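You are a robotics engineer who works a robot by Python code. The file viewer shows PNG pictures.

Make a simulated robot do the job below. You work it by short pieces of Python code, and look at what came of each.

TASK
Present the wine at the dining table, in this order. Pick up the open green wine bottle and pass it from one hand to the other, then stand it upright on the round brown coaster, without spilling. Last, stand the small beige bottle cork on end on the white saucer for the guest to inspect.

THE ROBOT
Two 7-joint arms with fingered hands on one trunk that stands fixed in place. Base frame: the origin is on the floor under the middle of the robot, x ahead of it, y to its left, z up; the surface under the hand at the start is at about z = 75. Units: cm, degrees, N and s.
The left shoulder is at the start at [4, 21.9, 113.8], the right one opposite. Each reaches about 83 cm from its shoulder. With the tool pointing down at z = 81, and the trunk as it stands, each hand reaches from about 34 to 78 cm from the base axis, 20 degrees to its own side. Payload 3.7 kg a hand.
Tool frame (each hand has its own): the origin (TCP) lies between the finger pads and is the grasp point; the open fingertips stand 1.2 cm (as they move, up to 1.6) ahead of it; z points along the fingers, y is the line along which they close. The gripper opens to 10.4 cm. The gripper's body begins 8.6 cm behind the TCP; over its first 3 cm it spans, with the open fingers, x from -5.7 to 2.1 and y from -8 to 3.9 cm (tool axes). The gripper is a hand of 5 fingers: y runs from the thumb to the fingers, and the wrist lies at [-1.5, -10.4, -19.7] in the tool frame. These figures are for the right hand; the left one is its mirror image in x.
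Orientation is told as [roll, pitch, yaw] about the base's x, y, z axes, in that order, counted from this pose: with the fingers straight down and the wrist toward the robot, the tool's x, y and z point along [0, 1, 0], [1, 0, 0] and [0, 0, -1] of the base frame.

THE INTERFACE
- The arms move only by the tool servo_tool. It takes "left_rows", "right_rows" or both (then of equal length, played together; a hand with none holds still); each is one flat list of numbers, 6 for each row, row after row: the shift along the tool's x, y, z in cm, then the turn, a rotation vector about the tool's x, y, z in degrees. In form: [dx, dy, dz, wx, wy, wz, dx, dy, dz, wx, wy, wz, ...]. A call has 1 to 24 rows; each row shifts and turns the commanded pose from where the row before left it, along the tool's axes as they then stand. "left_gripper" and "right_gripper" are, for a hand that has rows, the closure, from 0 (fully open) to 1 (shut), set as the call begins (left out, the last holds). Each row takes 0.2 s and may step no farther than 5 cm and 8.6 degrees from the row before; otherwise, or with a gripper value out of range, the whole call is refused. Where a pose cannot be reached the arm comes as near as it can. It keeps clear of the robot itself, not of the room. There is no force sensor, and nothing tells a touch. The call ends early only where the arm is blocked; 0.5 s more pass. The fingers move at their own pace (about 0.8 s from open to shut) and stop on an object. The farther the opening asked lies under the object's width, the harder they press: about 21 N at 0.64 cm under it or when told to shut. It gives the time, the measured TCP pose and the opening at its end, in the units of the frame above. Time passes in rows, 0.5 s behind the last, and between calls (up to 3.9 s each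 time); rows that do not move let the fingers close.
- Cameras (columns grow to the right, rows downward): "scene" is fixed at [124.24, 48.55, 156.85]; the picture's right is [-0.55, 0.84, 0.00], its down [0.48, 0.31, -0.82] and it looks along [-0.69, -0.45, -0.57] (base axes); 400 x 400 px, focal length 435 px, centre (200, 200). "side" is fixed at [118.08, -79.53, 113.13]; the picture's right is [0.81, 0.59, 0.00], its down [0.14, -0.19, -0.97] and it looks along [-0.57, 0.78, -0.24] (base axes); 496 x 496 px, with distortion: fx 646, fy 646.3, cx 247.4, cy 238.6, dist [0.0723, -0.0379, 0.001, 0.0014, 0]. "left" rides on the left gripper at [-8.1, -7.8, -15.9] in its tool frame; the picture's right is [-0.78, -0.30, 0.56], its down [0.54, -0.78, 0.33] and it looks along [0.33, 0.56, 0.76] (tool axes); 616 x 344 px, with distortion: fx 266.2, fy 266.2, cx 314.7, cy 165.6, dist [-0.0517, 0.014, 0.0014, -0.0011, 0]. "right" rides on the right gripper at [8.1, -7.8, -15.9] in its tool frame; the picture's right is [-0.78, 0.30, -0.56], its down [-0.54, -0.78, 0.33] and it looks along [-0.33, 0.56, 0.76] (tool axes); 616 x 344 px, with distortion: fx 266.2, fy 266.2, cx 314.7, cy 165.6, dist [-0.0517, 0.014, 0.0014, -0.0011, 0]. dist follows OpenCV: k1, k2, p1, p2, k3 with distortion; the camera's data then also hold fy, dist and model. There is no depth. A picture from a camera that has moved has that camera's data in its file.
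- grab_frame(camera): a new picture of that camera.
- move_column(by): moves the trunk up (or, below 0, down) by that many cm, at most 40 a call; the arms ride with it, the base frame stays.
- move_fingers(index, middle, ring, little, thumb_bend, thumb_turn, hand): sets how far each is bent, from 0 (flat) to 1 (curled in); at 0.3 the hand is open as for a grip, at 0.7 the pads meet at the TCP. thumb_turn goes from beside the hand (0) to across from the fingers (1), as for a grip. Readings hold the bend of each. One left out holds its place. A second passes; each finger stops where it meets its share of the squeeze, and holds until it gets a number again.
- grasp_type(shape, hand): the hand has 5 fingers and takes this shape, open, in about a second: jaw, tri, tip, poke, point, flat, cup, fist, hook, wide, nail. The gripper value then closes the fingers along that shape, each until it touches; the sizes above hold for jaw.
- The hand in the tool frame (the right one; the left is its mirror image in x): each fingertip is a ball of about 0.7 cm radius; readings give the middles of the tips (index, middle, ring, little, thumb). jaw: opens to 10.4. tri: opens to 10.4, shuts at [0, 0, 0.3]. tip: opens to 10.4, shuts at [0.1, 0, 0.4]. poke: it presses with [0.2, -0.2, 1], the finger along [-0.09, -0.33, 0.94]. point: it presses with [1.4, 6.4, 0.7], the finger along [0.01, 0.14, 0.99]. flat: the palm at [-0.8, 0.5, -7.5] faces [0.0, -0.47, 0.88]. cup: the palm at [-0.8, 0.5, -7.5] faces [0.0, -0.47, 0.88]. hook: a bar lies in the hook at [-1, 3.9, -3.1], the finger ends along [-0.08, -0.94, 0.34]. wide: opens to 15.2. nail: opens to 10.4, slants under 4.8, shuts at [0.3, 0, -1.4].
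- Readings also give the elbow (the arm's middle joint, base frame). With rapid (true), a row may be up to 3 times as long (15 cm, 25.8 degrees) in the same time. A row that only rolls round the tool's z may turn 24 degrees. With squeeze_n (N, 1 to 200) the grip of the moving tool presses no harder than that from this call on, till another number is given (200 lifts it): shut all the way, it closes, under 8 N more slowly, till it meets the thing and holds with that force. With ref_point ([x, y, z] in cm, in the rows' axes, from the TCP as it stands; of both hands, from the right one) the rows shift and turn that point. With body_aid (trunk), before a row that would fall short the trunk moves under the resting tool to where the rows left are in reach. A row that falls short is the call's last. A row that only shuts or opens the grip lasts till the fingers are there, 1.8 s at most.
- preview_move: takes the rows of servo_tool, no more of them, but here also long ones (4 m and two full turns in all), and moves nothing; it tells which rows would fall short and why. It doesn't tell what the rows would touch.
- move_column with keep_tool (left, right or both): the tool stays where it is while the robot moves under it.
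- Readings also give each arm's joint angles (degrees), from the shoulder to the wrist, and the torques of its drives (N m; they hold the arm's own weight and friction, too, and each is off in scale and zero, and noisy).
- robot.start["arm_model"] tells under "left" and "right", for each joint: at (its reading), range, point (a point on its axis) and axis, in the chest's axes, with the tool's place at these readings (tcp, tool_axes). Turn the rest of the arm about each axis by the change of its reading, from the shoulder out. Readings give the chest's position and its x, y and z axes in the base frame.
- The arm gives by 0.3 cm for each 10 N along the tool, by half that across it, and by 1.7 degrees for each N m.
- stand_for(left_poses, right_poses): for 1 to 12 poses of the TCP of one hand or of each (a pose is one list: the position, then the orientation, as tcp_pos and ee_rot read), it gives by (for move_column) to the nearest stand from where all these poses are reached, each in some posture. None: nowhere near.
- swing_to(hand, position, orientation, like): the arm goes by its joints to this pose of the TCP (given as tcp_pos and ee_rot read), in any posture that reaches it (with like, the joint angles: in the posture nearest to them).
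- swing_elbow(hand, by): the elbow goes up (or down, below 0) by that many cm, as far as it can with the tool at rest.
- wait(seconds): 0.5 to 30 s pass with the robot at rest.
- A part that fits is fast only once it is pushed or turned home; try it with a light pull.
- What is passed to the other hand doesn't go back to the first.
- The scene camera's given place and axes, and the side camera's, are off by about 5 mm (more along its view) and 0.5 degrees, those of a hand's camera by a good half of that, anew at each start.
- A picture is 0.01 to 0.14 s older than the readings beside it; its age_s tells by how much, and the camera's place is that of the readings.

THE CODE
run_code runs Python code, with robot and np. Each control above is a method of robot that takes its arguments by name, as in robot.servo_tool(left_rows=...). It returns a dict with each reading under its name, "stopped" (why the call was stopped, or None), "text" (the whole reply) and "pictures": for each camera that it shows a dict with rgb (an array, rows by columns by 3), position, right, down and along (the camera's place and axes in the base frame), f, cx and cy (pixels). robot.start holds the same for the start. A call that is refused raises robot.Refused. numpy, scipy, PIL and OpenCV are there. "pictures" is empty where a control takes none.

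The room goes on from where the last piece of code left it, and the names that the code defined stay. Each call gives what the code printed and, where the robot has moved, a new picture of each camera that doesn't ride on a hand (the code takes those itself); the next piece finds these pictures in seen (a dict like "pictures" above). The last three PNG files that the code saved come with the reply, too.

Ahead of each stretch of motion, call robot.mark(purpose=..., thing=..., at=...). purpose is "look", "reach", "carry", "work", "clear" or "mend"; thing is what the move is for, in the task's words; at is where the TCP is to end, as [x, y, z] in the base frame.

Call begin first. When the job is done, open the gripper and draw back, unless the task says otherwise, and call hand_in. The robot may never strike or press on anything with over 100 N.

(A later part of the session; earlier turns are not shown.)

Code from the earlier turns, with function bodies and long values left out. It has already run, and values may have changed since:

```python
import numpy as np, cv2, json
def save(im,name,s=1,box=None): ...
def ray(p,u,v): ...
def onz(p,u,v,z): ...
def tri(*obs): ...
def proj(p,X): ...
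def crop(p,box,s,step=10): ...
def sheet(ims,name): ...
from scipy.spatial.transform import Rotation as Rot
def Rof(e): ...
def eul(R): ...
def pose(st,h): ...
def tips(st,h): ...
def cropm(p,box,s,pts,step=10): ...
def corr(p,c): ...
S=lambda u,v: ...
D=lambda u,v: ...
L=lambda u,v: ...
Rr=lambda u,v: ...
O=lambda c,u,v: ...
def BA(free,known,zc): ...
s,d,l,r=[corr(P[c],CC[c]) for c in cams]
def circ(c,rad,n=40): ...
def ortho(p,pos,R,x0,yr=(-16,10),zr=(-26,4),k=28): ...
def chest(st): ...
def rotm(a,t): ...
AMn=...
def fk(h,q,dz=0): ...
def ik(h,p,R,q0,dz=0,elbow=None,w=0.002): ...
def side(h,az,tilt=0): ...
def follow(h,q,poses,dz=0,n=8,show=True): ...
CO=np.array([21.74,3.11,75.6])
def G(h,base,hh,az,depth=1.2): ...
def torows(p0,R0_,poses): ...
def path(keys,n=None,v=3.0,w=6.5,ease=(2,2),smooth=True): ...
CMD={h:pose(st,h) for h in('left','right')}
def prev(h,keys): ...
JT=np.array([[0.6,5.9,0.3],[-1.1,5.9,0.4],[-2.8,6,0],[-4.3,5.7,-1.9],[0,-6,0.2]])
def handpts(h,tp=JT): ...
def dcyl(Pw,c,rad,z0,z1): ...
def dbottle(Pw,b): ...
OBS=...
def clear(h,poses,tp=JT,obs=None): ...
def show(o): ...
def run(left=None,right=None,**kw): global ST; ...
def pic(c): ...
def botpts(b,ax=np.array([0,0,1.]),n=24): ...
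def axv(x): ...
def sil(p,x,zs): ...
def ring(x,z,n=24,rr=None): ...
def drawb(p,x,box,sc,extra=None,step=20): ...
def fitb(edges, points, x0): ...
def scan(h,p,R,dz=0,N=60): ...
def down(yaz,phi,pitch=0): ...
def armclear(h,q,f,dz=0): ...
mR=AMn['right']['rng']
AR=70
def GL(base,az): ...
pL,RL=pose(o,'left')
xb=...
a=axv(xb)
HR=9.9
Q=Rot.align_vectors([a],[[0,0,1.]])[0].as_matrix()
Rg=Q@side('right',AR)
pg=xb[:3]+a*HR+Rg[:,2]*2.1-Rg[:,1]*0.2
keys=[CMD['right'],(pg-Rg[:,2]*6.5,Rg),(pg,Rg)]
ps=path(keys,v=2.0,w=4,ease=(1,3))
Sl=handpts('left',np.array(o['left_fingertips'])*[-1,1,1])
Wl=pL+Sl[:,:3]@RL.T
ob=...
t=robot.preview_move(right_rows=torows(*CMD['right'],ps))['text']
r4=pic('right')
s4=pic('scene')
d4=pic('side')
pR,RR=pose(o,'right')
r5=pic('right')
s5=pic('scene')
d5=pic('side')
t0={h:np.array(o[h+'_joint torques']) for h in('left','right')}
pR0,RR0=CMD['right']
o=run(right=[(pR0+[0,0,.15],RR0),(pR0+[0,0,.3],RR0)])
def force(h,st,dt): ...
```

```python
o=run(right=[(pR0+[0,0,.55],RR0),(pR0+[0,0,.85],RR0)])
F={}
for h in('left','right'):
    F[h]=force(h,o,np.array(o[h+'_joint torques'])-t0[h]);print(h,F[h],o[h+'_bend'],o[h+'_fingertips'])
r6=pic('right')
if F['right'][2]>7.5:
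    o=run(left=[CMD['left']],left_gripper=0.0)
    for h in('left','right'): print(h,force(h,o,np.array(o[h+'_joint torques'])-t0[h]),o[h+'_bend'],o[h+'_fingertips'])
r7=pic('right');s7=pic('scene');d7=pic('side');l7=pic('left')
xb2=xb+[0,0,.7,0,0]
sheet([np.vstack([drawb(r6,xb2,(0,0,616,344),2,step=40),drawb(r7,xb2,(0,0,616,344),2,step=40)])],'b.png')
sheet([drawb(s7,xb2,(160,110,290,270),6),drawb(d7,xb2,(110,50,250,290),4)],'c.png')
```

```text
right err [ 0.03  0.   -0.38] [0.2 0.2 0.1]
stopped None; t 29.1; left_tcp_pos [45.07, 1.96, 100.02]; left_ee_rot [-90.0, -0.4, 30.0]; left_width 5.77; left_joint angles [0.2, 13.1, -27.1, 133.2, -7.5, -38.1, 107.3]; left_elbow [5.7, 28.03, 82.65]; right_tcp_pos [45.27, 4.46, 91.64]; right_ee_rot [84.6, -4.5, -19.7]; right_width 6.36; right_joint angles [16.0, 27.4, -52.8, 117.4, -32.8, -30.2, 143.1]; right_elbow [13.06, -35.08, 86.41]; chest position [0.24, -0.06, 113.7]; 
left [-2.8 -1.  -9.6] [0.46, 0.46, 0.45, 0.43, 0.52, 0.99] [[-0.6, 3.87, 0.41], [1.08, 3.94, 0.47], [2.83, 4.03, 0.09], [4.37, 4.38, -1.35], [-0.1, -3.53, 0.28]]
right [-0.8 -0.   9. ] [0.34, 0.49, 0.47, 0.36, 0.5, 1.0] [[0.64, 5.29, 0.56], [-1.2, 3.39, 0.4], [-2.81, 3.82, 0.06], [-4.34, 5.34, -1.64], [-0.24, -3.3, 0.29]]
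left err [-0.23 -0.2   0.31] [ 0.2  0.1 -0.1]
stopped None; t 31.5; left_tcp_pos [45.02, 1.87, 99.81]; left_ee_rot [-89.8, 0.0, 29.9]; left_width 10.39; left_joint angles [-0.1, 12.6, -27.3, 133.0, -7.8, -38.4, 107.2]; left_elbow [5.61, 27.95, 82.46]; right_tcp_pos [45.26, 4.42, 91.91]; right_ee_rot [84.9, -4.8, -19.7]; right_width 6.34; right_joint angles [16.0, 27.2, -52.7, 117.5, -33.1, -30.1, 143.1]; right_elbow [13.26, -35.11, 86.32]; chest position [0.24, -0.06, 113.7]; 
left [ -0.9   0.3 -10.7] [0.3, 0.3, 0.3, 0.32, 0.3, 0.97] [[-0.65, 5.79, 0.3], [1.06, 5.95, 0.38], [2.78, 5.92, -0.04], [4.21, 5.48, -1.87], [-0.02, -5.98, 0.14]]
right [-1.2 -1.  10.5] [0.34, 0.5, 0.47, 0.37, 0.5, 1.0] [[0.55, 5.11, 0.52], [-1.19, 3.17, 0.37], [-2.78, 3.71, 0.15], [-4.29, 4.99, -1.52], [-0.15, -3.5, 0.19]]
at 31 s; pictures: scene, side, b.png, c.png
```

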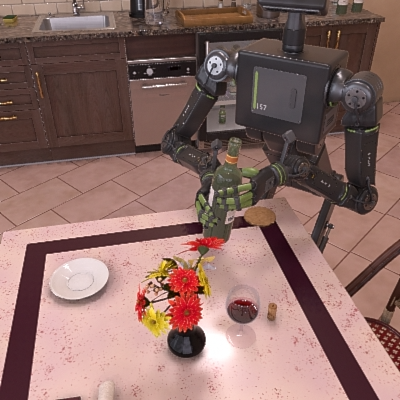

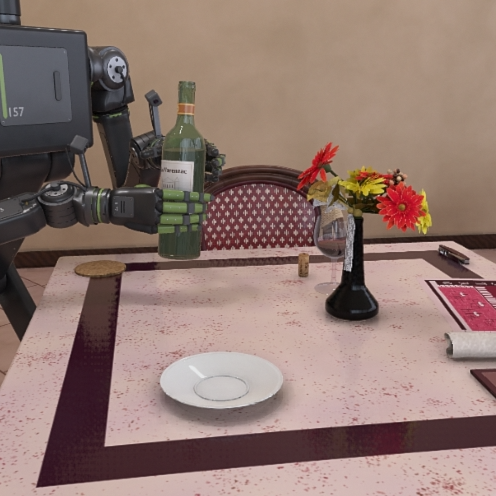

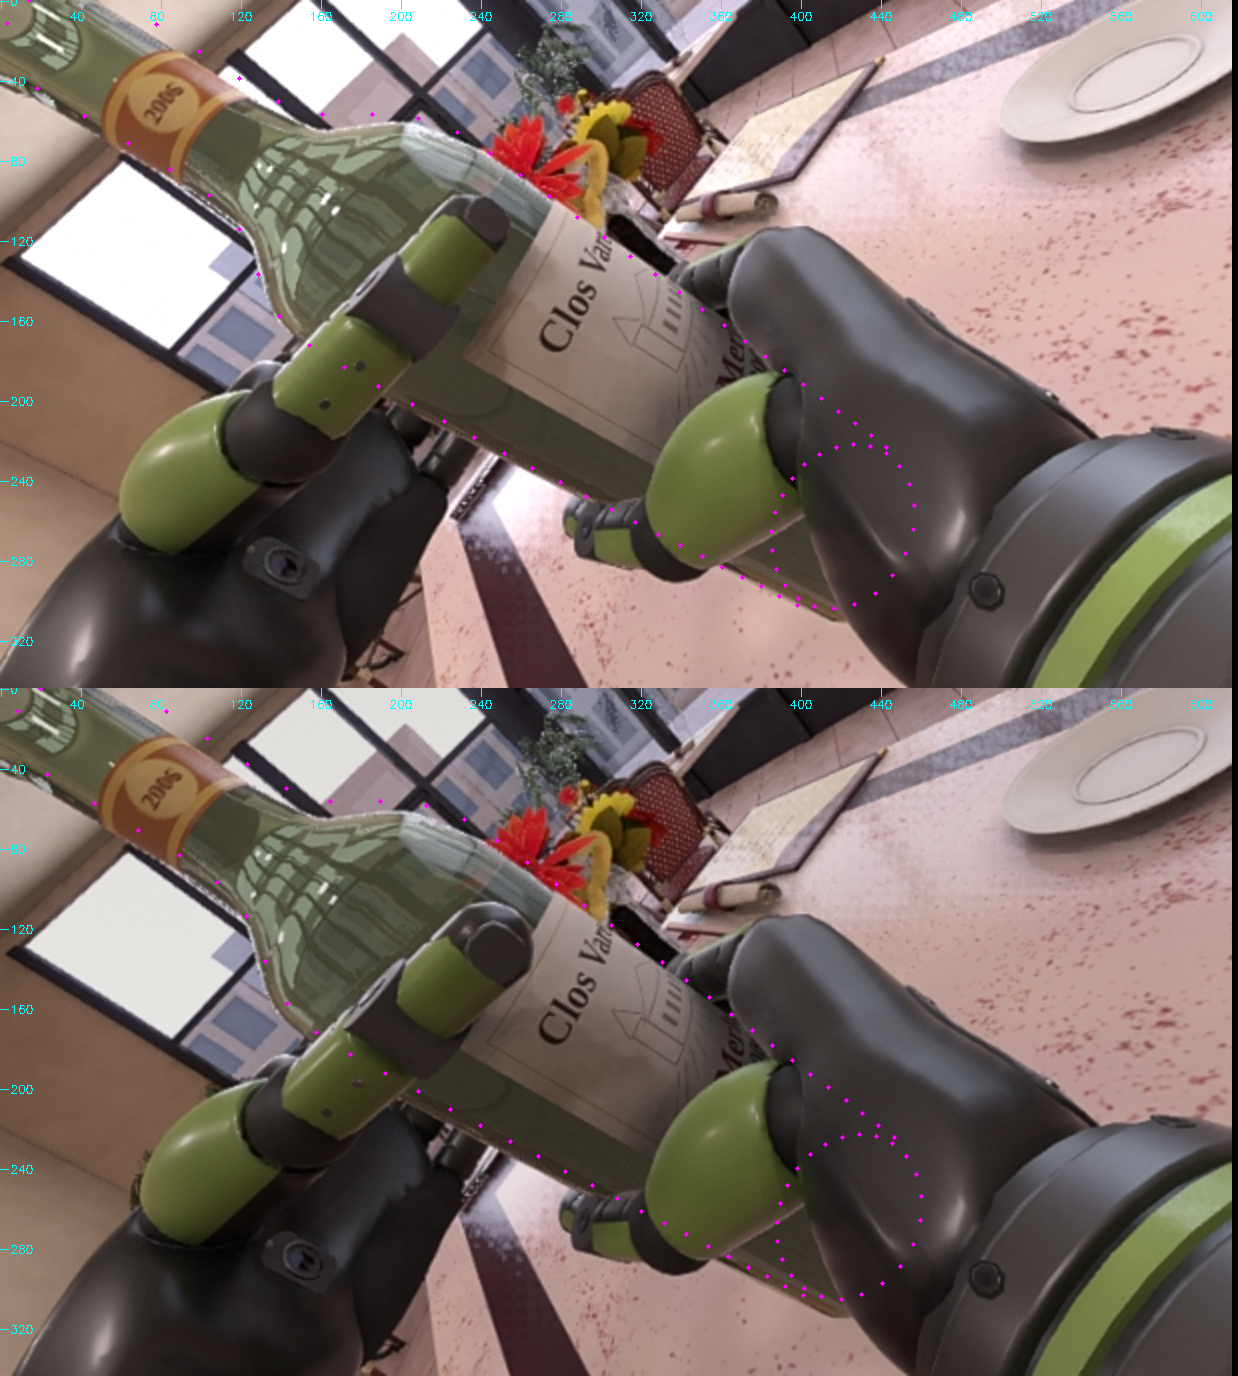

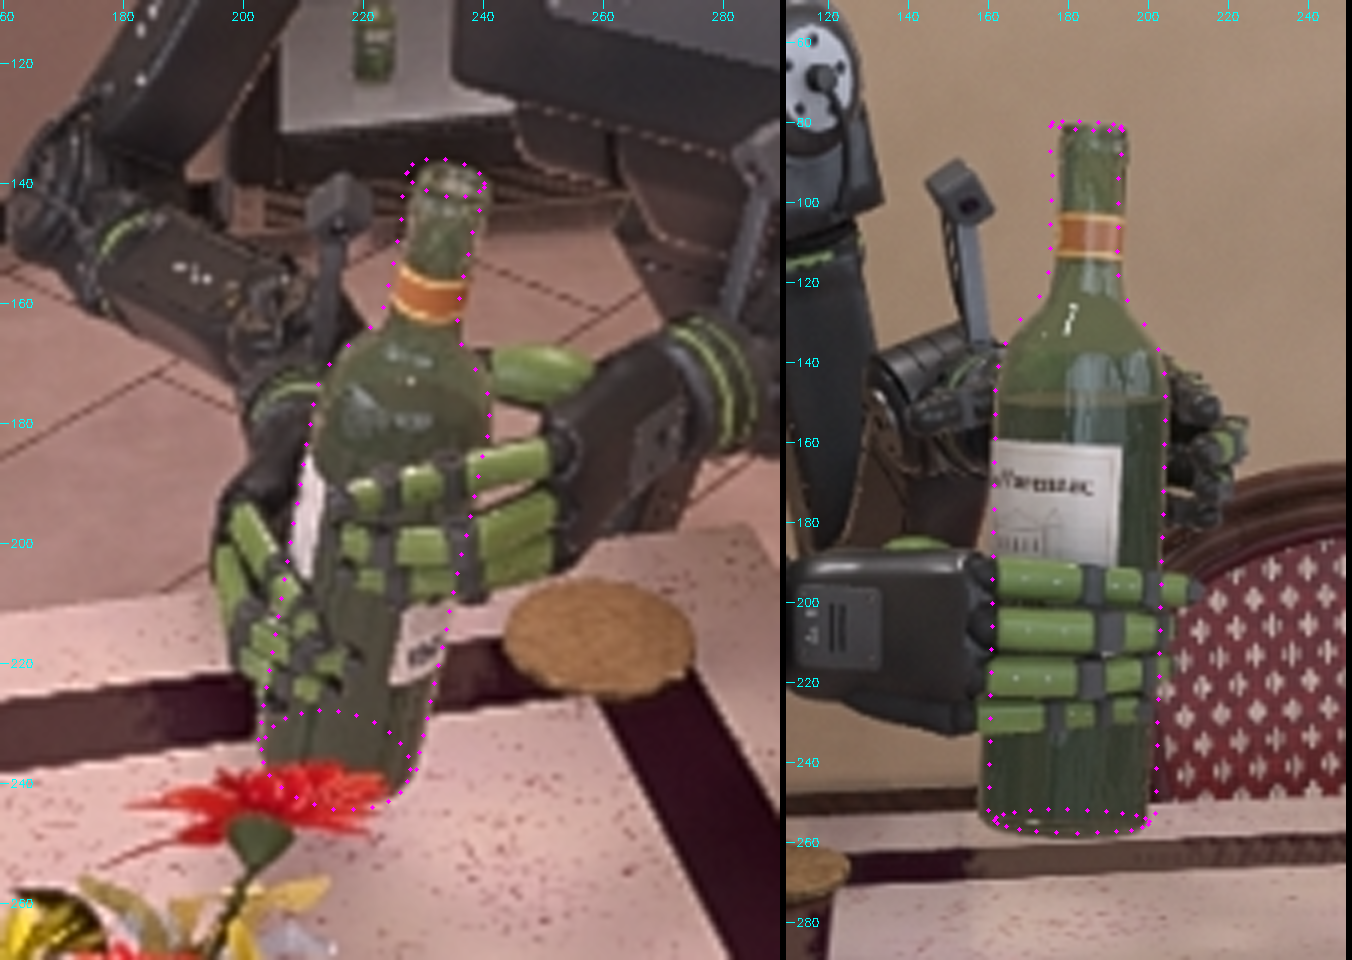

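```python
xb=fitb([(d7,157.7,252),(d7,199.7,252),(d7,161.5,165),(d7,204,165),(s7,202.3,235),(s7,228.5,235),(s7,233,213),(r7,220,212),(r7,270,240),(r7,400,308),(r7,260,88),(r7,320,133.5),(r7,100,30),(r7,90,88)],
 [(d7,186.6,81,29.6),(d7,185.6,108,25.2),(s7,235,139.5,29.6),(r7,90,53,25.2),(d7,178.7,254.5,0)],xb2)
pR,RR=pose(o,'right');br=RR.T@(xb[:3]-pR);ar=RR.T@axv(xb);print(br,ar)
sheet([drawb(r7,xb,(0,0,460,344),2),drawb(s7,xb,(190,130,260,260),5),drawb(d7,xb,(140,70,230,280),4)],'c.png')
Qr=Rot.align_vectors([[1,0,0.]],[ar])[0].as_matrix()
def GR(base,az):
    R=side('right',az)@Qr;return np.array(base,float)-R@br,R
a=axv(xb);Qb=Rot.align_vectors([a],[[0,0,1.]])[0].as_matrix()
c0=xb[:3]+a*17
def GLax(az,depth,dz=0):
    R=side('left',az);return np.r_[c0[:2],99.5+dz]+R[:,2]*depth,R
keysL=[CMD['left'],GLax(-55,-5.5),(np.array([42,22,100.]),side('left',-43)),(np.array([44,38,100.]),side('left',-30))]
psL=path(keysL,v=3.6,ease=(3,2))
Sr=handpts('right',np.array(o['right_fingertips']));Wr=pR+Sr[:,:3]@RR.T
ob={k:OBS[k] for k in('glass','flowers')}
ob.update(righthand=lambda W:(np.linalg.norm(W[:,None]-Wr[None],axis=2)-Sr[:,3]).min(1),bottle=lambda W:dbottle((W-xb[:3])@Qb,np.zeros(3)))
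print(len(psL),clear('left',psL,JT,ob));print([clear('left',[p],JT,{'b':ob['bottle']})['b'][0] for p in psL[:7]])
q=follow('left',np.array(o['left_joint angles'],float),keysL[1:])
AC=110
keysR=[CMD['right'],GR([33,2.5,81],90),GR(CO+[0,0,1.6],AC)]
psR=path(keysR,v=2.6,w=4.5,ease=(3,4));print(len(psR))
q=follow('right',np.array(o['right_joint angles'],float),keysR[1:]+[GR(CO,AC)])
print(robot.preview_move(left_rows=torows(*CMD['left'],psL))['text'])
print(robot.preview_move(right_rows=torows(*CMD['right'],psR+[GR(CO,AC)]))['text'])
```

```text
base [44.78  0.94 82.39] tilt xy deg [-1.7  8.3] rms 0.096
[-9.81731667 -0.08159328 -2.57955173] [0.99930705 0.00648309 0.0366522 ]
13 {'glass': (16.4, 5), 'flowers': (11.6, 0), 'righthand': (3.1, 0), 'bottle': (0.9, 0)}
[0.9, 0.9, 1.6, 3.7, 4.9, 6.8, 9.3]
left [41.1  7.9 99.5] q [-13.  18. -20. 142.  -9. -35. 109.] err 0.00/0.00 elbow [-1. 31. 84.] wrist [21. 18. 98.]
left [ 42.  22. 100.] q [-23.  29.   4. 143.  -4. -30. 121.] err 0.05/0.38 elbow [-5. 37. 88.] wrist [20. 28. 98.]
left [ 44.  38. 100.] q [-29.  36.  25. 131.   5. -23. 127.] err 0.00/0.00 elbow [-7. 41. 91.] wrist [22. 39. 99.]
14
right [33.   4.7 90.9] q [  3.  37. -51. 124. -34.  -7. 149.] err 0.00/0.00 elbow [  7. -40.  88.] wrist [ 23. -15.  89.]
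right [21.   5.2 87.1] q [ -3.  43. -56. 123. -36.  13. 146.] err 0.00/0.00 elbow [  4. -42.  89.] wrist [ 18. -17.  85.]
right [21.   5.2 85.5] q [ -5.  41. -55. 120. -36.  16. 145.] err 0.00/0.00 elbow [  3. -42.  89.] wrist [ 18. -17.  83.]
left hand would fall short: row 5 (row 5: joint 4 at its end (1 is at the shoulder); short by 1.3 cm and 1.0 degrees; another posture of the arm reaches the last pose; with body_aid the robot looks for a place from which the rows are in reach)
left fingertips at the last pose, as now bent (base frame): [[47.1, 42.8, 100.8], [47.2, 42.9, 99.1], [46.9, 43.2, 97.4], [45.1, 43.6, 96.0], [41.1, 32.7, 100.2]]
every row is in reach
right fingertips at the last pose, as now bent (base frame): [[25.6, 7.4, 86.0], [23.9, 6.7, 84.3], [24.4, 6.7, 82.7], [26.2, 5.7, 81.2], [17.6, 4.2, 85.4]]
at 31 s; pictures: scene, side, c.png
```

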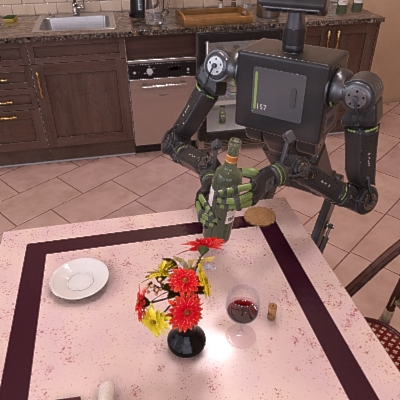

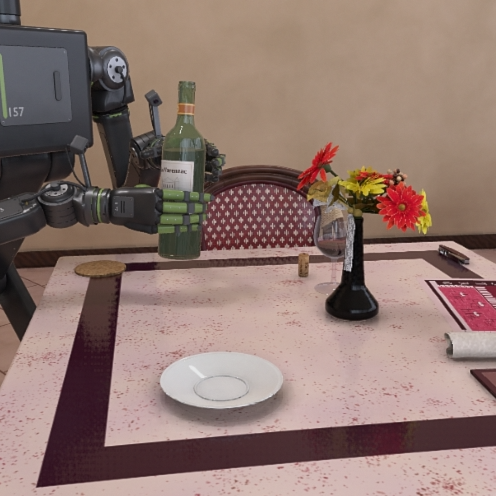

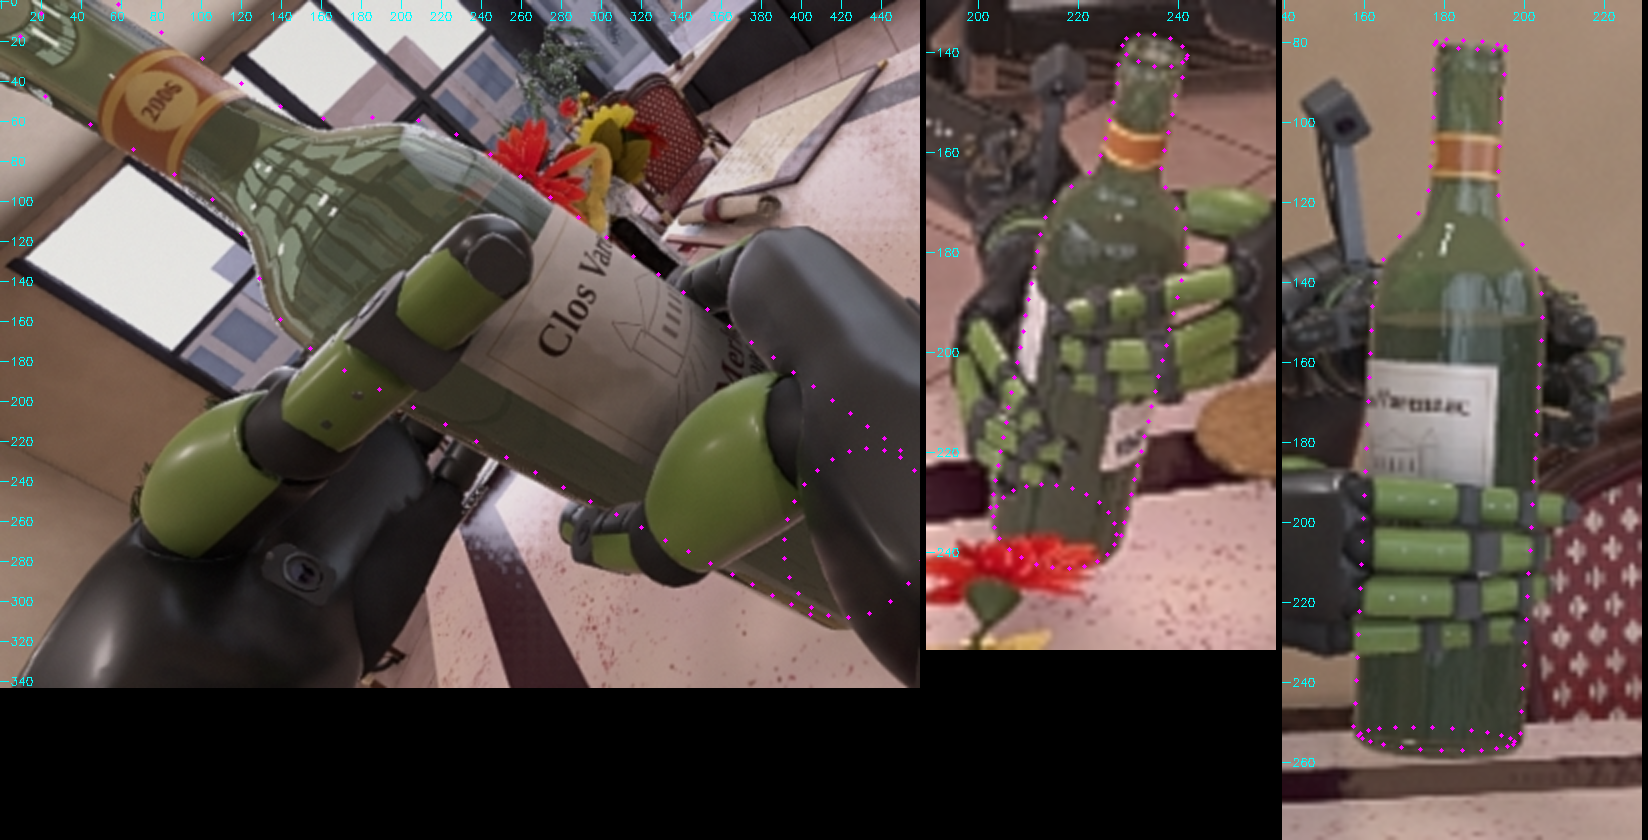

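```python
keysL=[CMD['left'],GLax(-64,-5.0),(np.array([45,22,99.5]),side('left',-60)),(np.array([48,38,100.]),side('left',-50))]
psL=path(keysL,v=3.4,ease=(3,2))
print(len(psL),clear('left',psL,JT,ob));print([clear('left',[p],JT,{'b':ob['bottle']})['b'][0] for p in psL[:7]])
q=follow('left',np.array(o['left_joint angles'],float),keysL[1:])
t=robot.preview_move(left_rows=torows(*CMD['left'],psL))['text'];print(t)
assert 'every row is in reach' in t and clear('left',psL,JT,ob)['bottle'][0]>0.5
robot.mark(purpose='carry',thing='open green wine bottle to the round brown coaster (the left hand draws back)',at=[float(x) for x in GR(CO,AC)[0]])
o=run(left=psL,right=[CMD['right']]*6+psR)
r8=pic('right');s8=pic('scene');d8=pic('side');l8=pic('left')
pR,RR=pose(o,'right');a_=RR@ar;xb=np.r_[pR+RR@br,a_[:2]/a_[2]];print(xb)
print(o['right_bend'],o['right_fingertips'])
cp=circ(CO,5,30)
sheet([drawb(r8,xb,(0,0,616,344),2.5,cp,step=40)],'b.png')
sheet([drawb(s8,xb,(225,100,305,235),7,cp),drawb(d8,xb,(50,90,150,290),5,cp)],'c.png')
```

```text
14 {'glass': (13.3, 6), 'flowers': (11.5, 0), 'righthand': (3.1, 0), 'bottle': (0.8, 0)}
[0.8, 1.2, 1.7, 3.5, 4.8, 6.5, 8.8]
left [42.1  7.9 99.5] q [ -7.  30. -19. 138.   5. -30. 111.] err 0.00/0.00 elbow [ 3. 37. 86.] wrist [24. 21. 98.]
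left [45.  22.  99.5] q [-18.  51.   2. 130.  19. -12. 120.] err 0.00/0.00 elbow [-0. 47. 94.] wrist [26. 34. 98.]
left [ 48.  38. 100.] q [-31.  62.  21. 113.  27.   3. 126.] err 0.00/0.00 elbow [ -2.  50. 101.] wrist [27. 46. 99.]
every row is in reach
left fingertips at the last pose, as now bent (base frame): [[52.6, 41.4, 100.9], [52.7, 41.4, 99.2], [52.5, 41.8, 97.5], [51.0, 42.9, 96.1], [43.5, 33.9, 100.3]]
left err [-0.1  -0.29  0.31] [-0.1 -0.2  0.1]
right err [0.12 0.13 0.04] [-0.2  0.1  0. ]
stopped None; t 36.7; left_tcp_pos [47.9, 37.71, 100.31]; left_ee_rot [-90.2, -0.1, 40.1]; left_width 10.39; left_joint angles [-31.1, 62.0, 21.1, 114.0, 31.5, 2.1, 121.5]; left_elbow [-1.62, 50.19, 100.68]; right_tcp_pos [21.12, 5.33, 87.15]; right_ee_rot [91.9, -0.2, 20.0]; right_width 6.32; right_joint angles [-0.8, 43.9, -58.3, 123.8, -30.8, 11.2, 142.2]; right_elbow [4.77, -42.38, 89.6]; chest position [-0.08, 0.13, 113.71]; 
[2.18462407e+01 3.19712200e+00 7.72523307e+01 1.61502336e-03
 4.31231955e-03]
[0.33, 0.5, 0.47, 0.33, 0.5, 1.0] [[0.48, 5.46, 0.42], [-1.1, 3.27, 0.4], [-2.78, 3.71, 0.15], [-4.32, 5.44, -1.77], [-0.08, -3.38, 0.21]]
at 37 s; pictures: scene, side, b.png, c.png
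```

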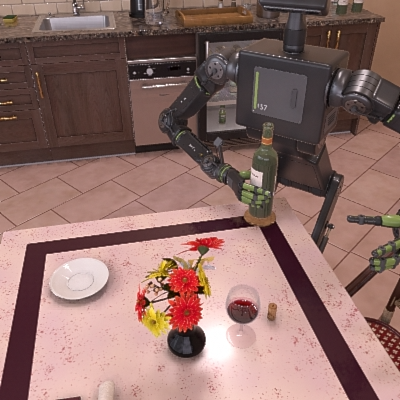

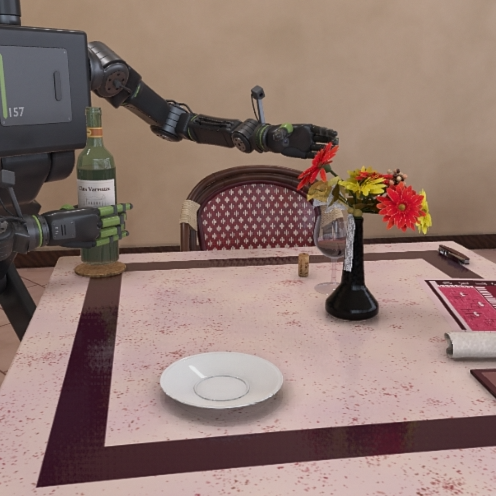

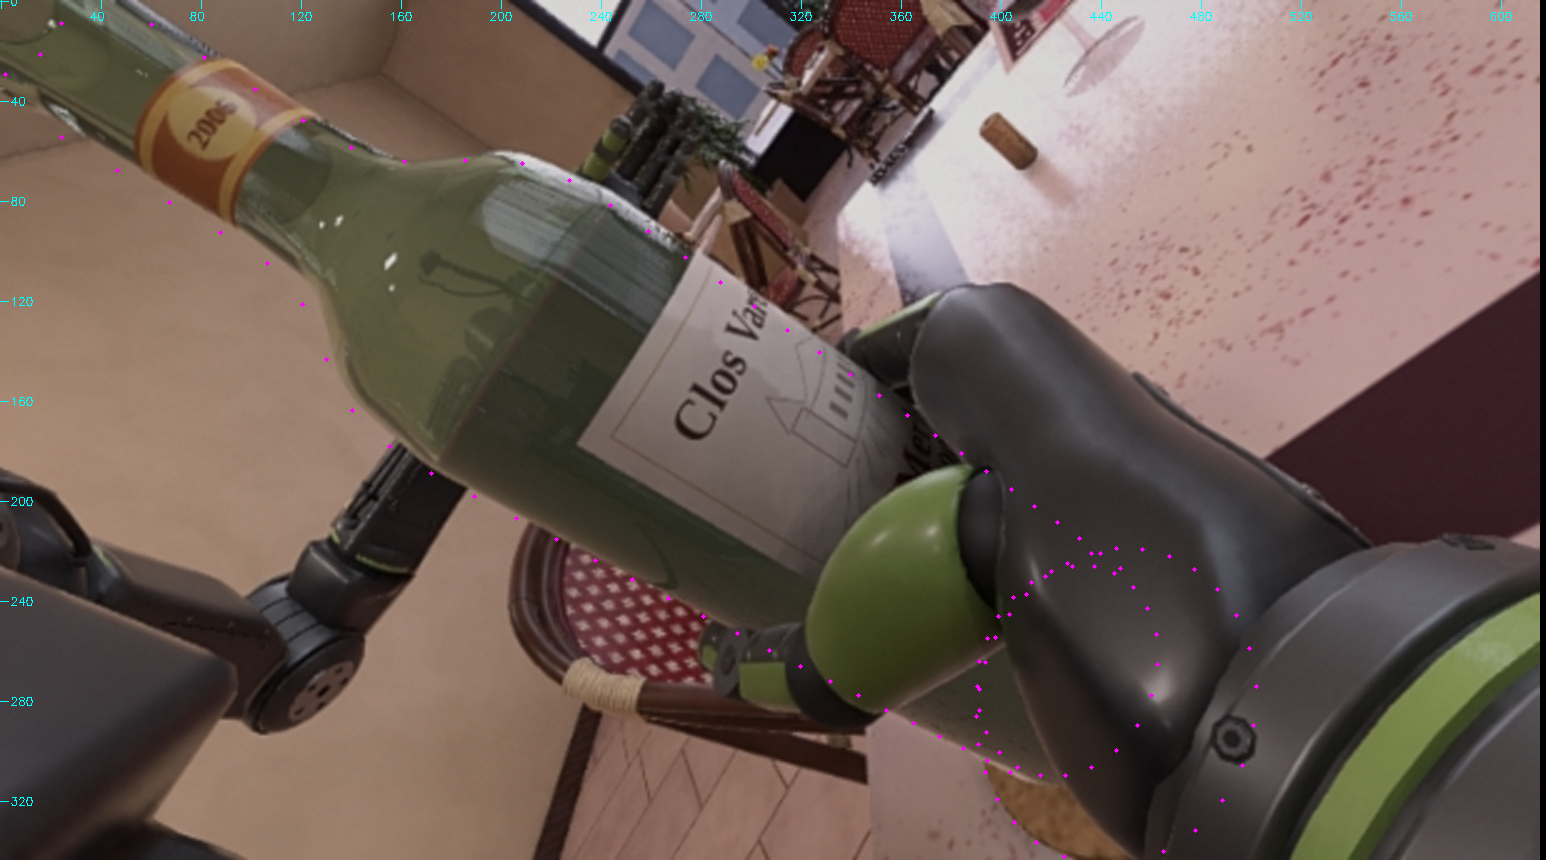

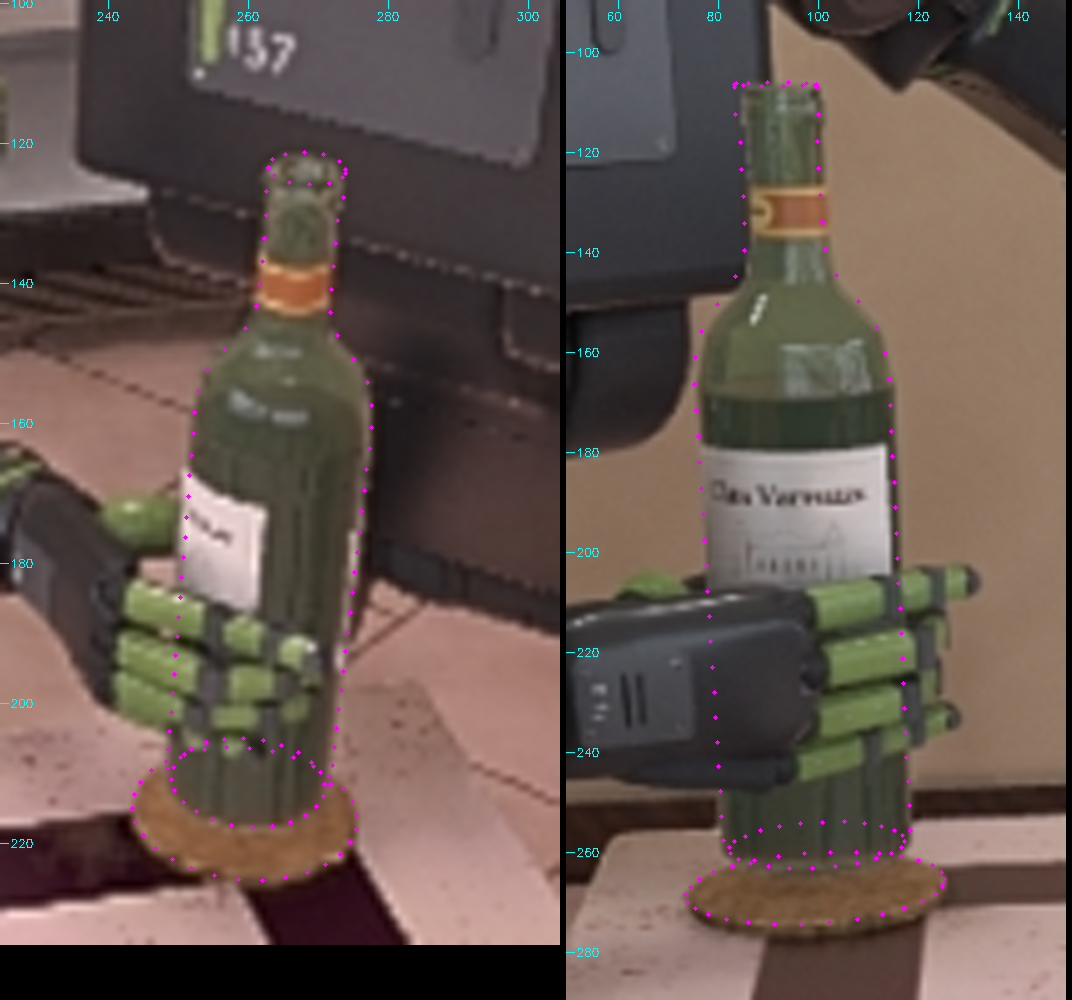

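```python
xb=fitb([(d8,80.5,255),(d8,118.2,255),(d8,76.8,175),(d8,115.2,175),(s8,248.3,210),(s8,272,210),(s8,276.7,170),(s8,250.8,170),(r8,220,210.5),(r8,270,238.5),(r8,400,307),(r8,260,87),(r8,320,133),(r8,100,30),(r8,90,86)],
 [(d8,92.6,107,29.6),(d8,94.2,131.5,25.2),(s8,268.2,124,29.6),(r8,92,55,25.2),(d8,99.5,259,0)],xb)
br=RR.T@(xb[:3]-pR);ar=RR.T@axv(xb);Qr=Rot.align_vectors([[1,0,0.]],[ar])[0].as_matrix()
tq=np.array(o['right_joint torques'])
tg=GR(CO+[-0.05,-0.05,-0.35],AC);print(tg[0],CMD['right'][0])
o=run(right=path([CMD['right'],tg],v=.55,ease=(0,2)))
print(force('right',o,np.array(o['right_joint torques'])-tq),o['right_bend'])
r9=pic('right');s9=pic('scene');d9=pic('side')
xc=np.r_[CO,0,0]
sheet([drawb(s9,xc,(225,100,305,235),7,cp),drawb(d9,xc,(50,90,150,290),5,cp)],'c.png')
```

```text
base [21.84  3.16 77.21] tilt xy deg [0.8 0.4] rms 0.073
[20.84110049  5.16773702 85.19541173] [20.99798001  5.20025449 87.10558901]
right err [-0.03 -0.11  0.48] [-0.1 -0.5 -0.1]
stopped None; t 38.0; left_tcp_pos [47.88, 37.67, 100.32]; left_ee_rot [-90.2, -0.2, 40.1]; left_width 10.39; left_joint angles [-31.1, 62.0, 21.1, 114.0, 31.5, 2.1, 121.5]; left_elbow [-1.62, 50.19, 100.68]; right_tcp_pos [20.81, 5.06, 85.68]; right_ee_rot [91.7, -1.5, 19.9]; right_width 6.3; right_joint angles [-5.4, 41.1, -53.9, 120.4, -36.2, 16.1, 143.6]; right_elbow [2.72, -41.49, 88.54]; chest position [-0.04, 0.12, 113.73]; 
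[ -3.5   1.2 -14.4] [0.33, 0.5, 0.47, 0.33, 0.5, 0.98]
at 38 s; pictures: scene, side, c.png
```

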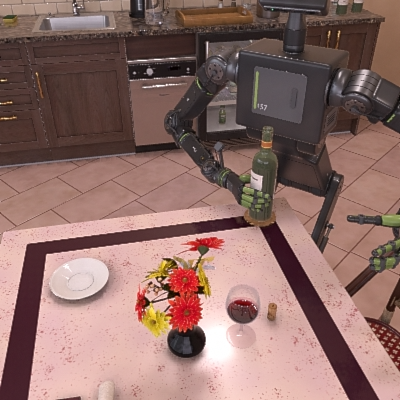

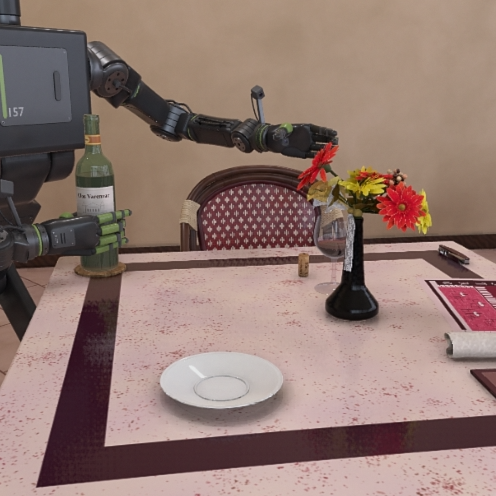

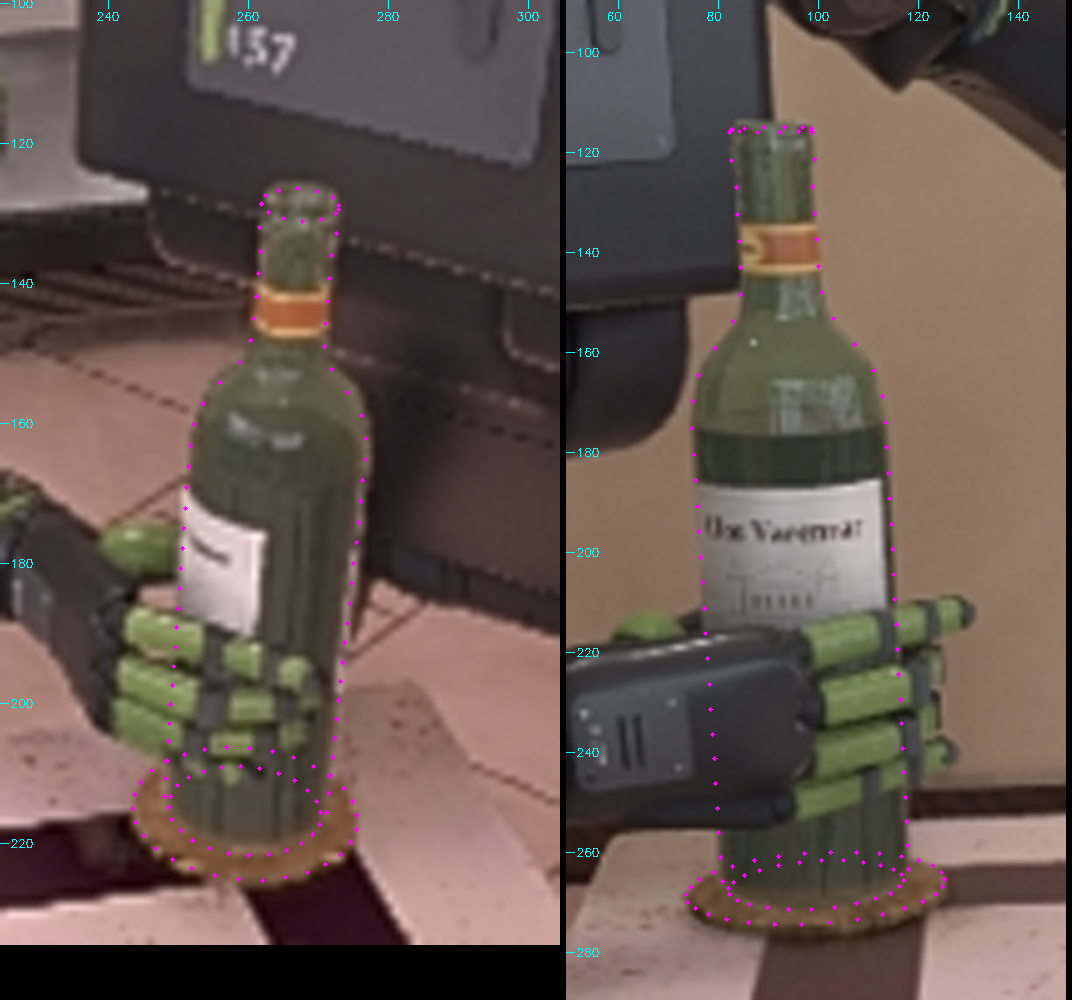

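```python
robot.mark(purpose='clear',thing='open green wine bottle',at=[float(x) for x in CMD['right'][0]-8*CMD['right'][1][:,2]])
o=run(right=[(CMD['right'][0]+[0,0,.3],CMD['right'][1])],right_gripper=0.0)
s9=pic('scene');d9=pic('side');r9=pic('right')
sheet([drawb(s9,xc,(225,100,305,235),7,cp),drawb(d9,xc,(50,90,150,290),5,cp)],'c.png')
CKP=np.array([56.4,23.72,75.0])
print('cork by right cam',tri((r8,398.5,50.5),(l,432.8,188.6),(s,272.1,305.4),(d,303.3,253.6)),proj(r8,[CKP,CKP+[0,0,4.35]]))
sheet([cropm(r8,(380,35,430,80),12,[CKP,CKP+[0,0,4.35]])],'b.png')
OBS['bottle']=lambda W:dbottle(W,CO)
pL,RL=pose(o,'left');Sl=handpts('left');Wl=pL+Sl[:,:3]@RL.T
OBS['lefthand']=lambda W:(np.linalg.norm(W[:,None]-Wl[None],axis=2)-Sl[:,3]).min(1)
YA,PH=82,-25
Rc=down(YA,PH);pc=CKP+[0,0,3.2]+0.3*np.array([np.cos(np.radians(YA+90)),np.sin(np.radians(YA+90)),0])
p0,R0r=CMD['right']
back=(p0-R0r[:,2]*8+[0,0,.5],R0r)
def sim(h,q,ps,dz=0,every=3):
    mb=99
    for i,(p,R) in enumerate(ps):
        q,e=ik(h,p,R,q,dz);c=armclear(h,q,OBS['bottle'],dz);mb=min(mb,c)
        if i%every==0 or i==len(ps)-1 or e>.1: print(i,p.round(0),q.round(0),round(e,2),'elbow',fk(h,q,dz)[2][3].round(0),'bot',round(c,1))
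    return q
keys=[CMD['right'],back,(np.array([33,-3,88.]),down(28,62)),(np.array([46,9,89.]),down(55,10)),(pc+[-1,-1,6.5],Rc)]
ps=path(keys,v=3.6,w=7.5,ease=(2,3));print(len(ps),clear('right',ps))
q=sim('right',np.array(o['right_joint angles'],float),ps+[(pc,Rc)],every=2)
print(robot.preview_move(right_rows=torows(*CMD['right'],(ps+[(pc,Rc)])[1::2]+[(pc,Rc)]))['text'])
```

```text
right err [ 0.05 -0.05 -0.08] [ 0.1 -0.  -0.1]
stopped None; t 38.7; left_tcp_pos [47.86, 37.72, 100.31]; left_ee_rot [-90.2, -0.2, 40.1]; left_width 10.39; left_joint angles [-31.1, 62.0, 21.1, 114.0, 31.5, 2.1, 121.5]; left_elbow [-1.62, 50.19, 100.68]; right_tcp_pos [20.89, 5.12, 85.42]; right_ee_rot [92.1, -1.1, 19.9]; right_width 7.69; right_joint angles [-5.4, 41.0, -54.0, 120.1, -35.9, 16.3, 143.8]; right_elbow [2.66, -41.73, 88.71]; chest position [-0.06, 0.16, 113.71]; 
cork by right cam (array([56.45, 23.58, 79.11]), [0.47, 0.1, 0.18, 0.28]) [[410.56341374  65.06579601]
 [394.37753824  49.82767849]]
23 {'glass': (3.3, 19), 'flowers': (6.3, 17), 'cork': (5.3, 21), 'table': (2.9, 0), 'bottle': (0.8, 0), 'lefthand': (11.5, 22)}
0 [21.  4. 85.] [ -7.  42. -52. 120. -35.  18. 143.] 0.0 elbow [  2. -42.  89.] bot 12.8
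2 [23. -2. 86.] [-10.  49. -43. 119. -29.  27. 143.] 0.0 elbow [  2. -45.  92.] bot 18.2
4 [28. -3. 87.] [ 11.  57. -54. 120. -37.  21. 158.] 0.0 elbow [  9. -48.  96.] bot 19.9
6 [32. -3. 88.] [ 53.  62. -89. 122. -42.  12. 171.] 0.0 elbow [ 18. -49. 104.] bot 20.3
8 [36. -2. 88.] [  92.   51. -123.  119.  -34.    6.  171.] 0.0 elbow [ 25. -46. 113.] bot 19.9
10 [39.  0. 89.] [ 107.   35. -134.  113.  -30.    5.  171.] 0.0 elbow [ 30. -39. 120.] bot 18.6
12 [42.  4. 89.] [ 114.   19. -138.  105.  -29.    6.  171.] 0.0 elbow [ 32. -31. 125.] bot 17.6
14 [45.  8. 89.] [ 118.    5. -140.   96.  -30.    8.  171.] 0.0 elbow [ 33. -23. 127.] bot 16.7
16 [48. 12. 89.] [ 119.   -8. -142.   86.  -33.    9.  169.] 0.0 elbow [ 32. -16. 127.] bot 15.7
18 [52. 17. 87.] [ 115.  -18. -144.   73.  -38.    9.  165.] 0.0 elbow [ 32. -11. 125.] bot 14.2
20 [54. 21. 85.] [ 105.  -22. -141.   60.  -57.   13.  168.] 0.0 elbow [ 32.  -9. 120.] bot 12.5
22 [55. 23. 85.] [  98.  -22. -134.   53.  -70.   18.  167.] 0.0 elbow [ 33.  -9. 117.] bot 11.4
23 [56. 24. 78.] [  77.  -22. -112.   36.  -93.   27.  155.] 0.01 elbow [ 32.  -8. 106.] bot 8.3
every row is in reach
right fingertips at the last pose, as now bent (base frame): [[56.5, 29.6, 77.7], [58.1, 29.5, 78.3], [59.4, 29.1, 79.4], [60.0, 29.0, 81.8], [55.2, 17.7, 78.1]]
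at 39 s; pictures: scene, side, c.png, b.png
```

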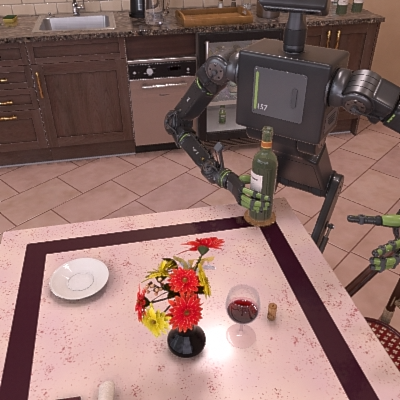

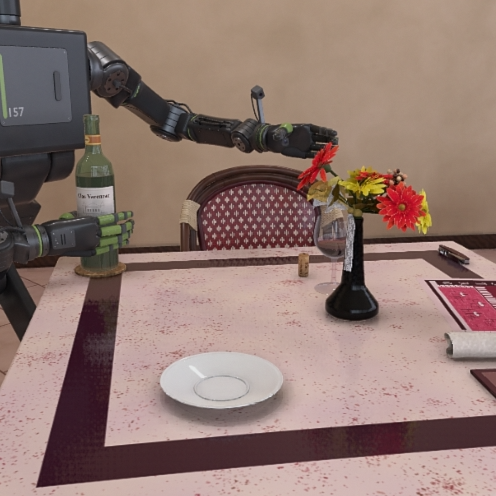

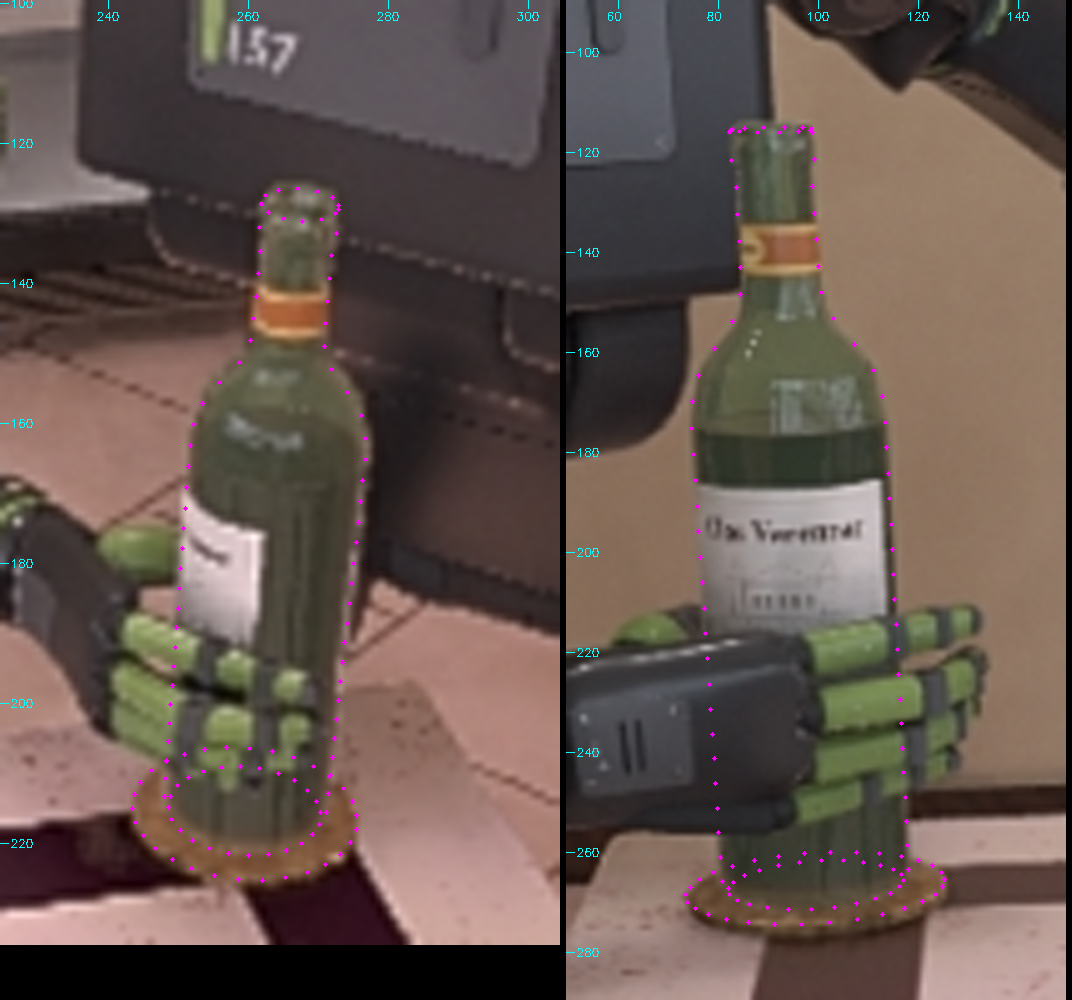

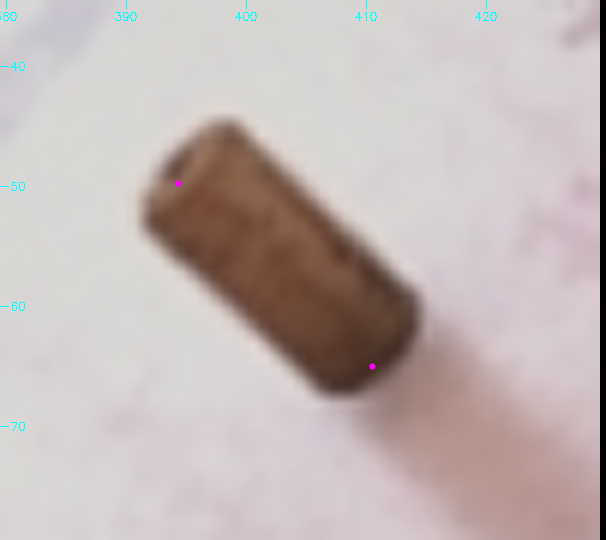

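```python
g_=robot.grab_frame(camera='right');print({k:g_[k] for k in g_ if 'right_w' in k or k=='t'})
def fast(h,q,ps,sub=4):
    q=np.array(q,float);Qs=[];m=AMn[h];em=0
    pa,Ra=fk(h,q)[:2]
    for p,R in ps:
        rv=Rot.from_matrix(R@Ra.T).as_rotvec()
        for t in np.arange(1,sub+1)/sub:
            pt=pa+(p-pa)*t;Rt=Rot.from_rotvec(rv*t).as_matrix()@Ra
            for it in range(2):
                a_,B_,pts,ax=fk(h,q);J=np.r_[np.cross(ax,a_-pts).T,30*ax.T]
                e=np.r_[pt-a_,30*Rot.from_matrix(Rt@B_.T).as_rotvec()]
                q=q+np.degrees(J.T@np.linalg.solve(J@J.T+.3*np.eye(6),e))
        Qs.append(q.copy());pa,Ra=p,R
    return np.array(Qs)
q0=np.array(o['right_joint angles'],float);rng=np.random.default_rng(1);res=[]
endp=(pc+[-.7,-.7,6.5],Rc)
for i in range(220):
    k1=(np.array([rng.uniform(29,38),rng.uniform(-6,0),rng.uniform(86,91)]),down(rng.uniform(10,60),rng.uniform(35,85),rng.uniform(-25,25)))
    k2=(np.array([rng.uniform(42,50),rng.uniform(5,15),rng.uniform(86,91)]),down(rng.uniform(30,85),rng.uniform(-20,45),rng.uniform(-25,25)))
    ps=path([CMD['right'],back,k1,k2,endp],v=3.6,w=7.5,ease=(2,3));Qs=fast('right',q0,ps,2)
    marg=np.minimum(Qs-mR[:,0],mR[:,1]-Qs).min(0)
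    dq=np.diff(Qs,axis=0)
    res.append((np.linalg.norm(dq,axis=1).sum()+20*np.maximum(0,8-marg[2:]).sum()+10*max(0,-marg[1])+8*len(ps)+3*np.abs(dq).max(),k1,k2,Qs,ps))
res.sort(key=lambda t:t[0])
for c,k1,k2,Qs,ps in res[:5]:
    print(round(c),len(ps),k1[0].round(),k2[0].round(),Qs[-1].round(),Qs[:,6].max().round(),np.abs(np.diff(Qs,axis=0)).max().round(),clear('right',ps))
print(res[0][3].round()[::2])
```

```text
{}
614 24 [29. -5. 87.] [45. 10. 88.] [  99.  -24. -137.   51.  -62.   17.  161.] 163.0 32.0 {'glass': (3.3, 18), 'flowers': (4.8, 17), 'cork': (5.6, 23), 'table': (2.9, 0), 'bottle': (0.9, 0), 'lefthand': (11.5, 23)}
639 26 [32. -5. 88.] [50. 14. 91.] [  78.  -14.  -93.   51. -114.   41.  163.] 172.0 10.0 {'glass': (3.6, 20), 'flowers': (2.3, 18), 'cork': (5.6, 25), 'table': (2.9, 0), 'bottle': (0.9, 0), 'lefthand': (11.4, 23)}
643 26 [31. -6. 89.] [48.  6. 89.] [  98.  -23. -135.   51.  -65.   18.  162.] 162.0 32.0 {'glass': (1.4, 20), 'flowers': (2.1, 18), 'cork': (5.3, 23), 'table': (2.9, 0), 'bottle': (0.9, 0), 'lefthand': (11.5, 25)}
651 28 [36. -4. 88.] [46. 11. 89.] [  88.  -16. -112.   51.   84.  -31.  -12.] 147.0 17.0 {'glass': (1.9, 21), 'flowers': (4.9, 19), 'cork': (5.6, 25), 'table': (2.9, 0), 'bottle': (0.8, 0), 'lefthand': (11.4, 25)}
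652 25 [36. -6. 86.] [43.  9. 88.] [  73.  -14.  -84.   51. -121.   45.  160.] 172.0 12.0 {'glass': (4.9, 22), 'flowers': (8.6, 24), 'cork': (5.5, 23), 'table': (2.9, 0), 'bottle': (0.8, 0), 'lefthand': (11.5, 23)}
[[  -6.   42.  -52.  120.  -35.   18.  144.]
 [ -10.   49.  -43.  119.  -29.   27.  143.]
 [  -2.   59.  -46.  125.  -34.   18.  149.]
 [  33.   70.  -79.  133.  -46.   -1.  163.]
 [  77.   62. -116.  131.  -32.   -9.  153.]
 [  79.   48. -111.  116.  -33.    2.  151.]
 [  77.   34. -102.   98.  -35.   17.  146.]
 [  79.   20. -100.   81.  -39.   26.  140.]
 [  84.    8. -104.   69.  -44.   28.  138.]
 [  89.   -2. -112.   61.  -51.   25.  141.]
 [  95.  -14. -124.   55.  -57.   21.  149.]
 [  98.  -22. -134.   52.  -61.   17.  159.]]
at 39 s; pictures: none, as the robot has not moved
```

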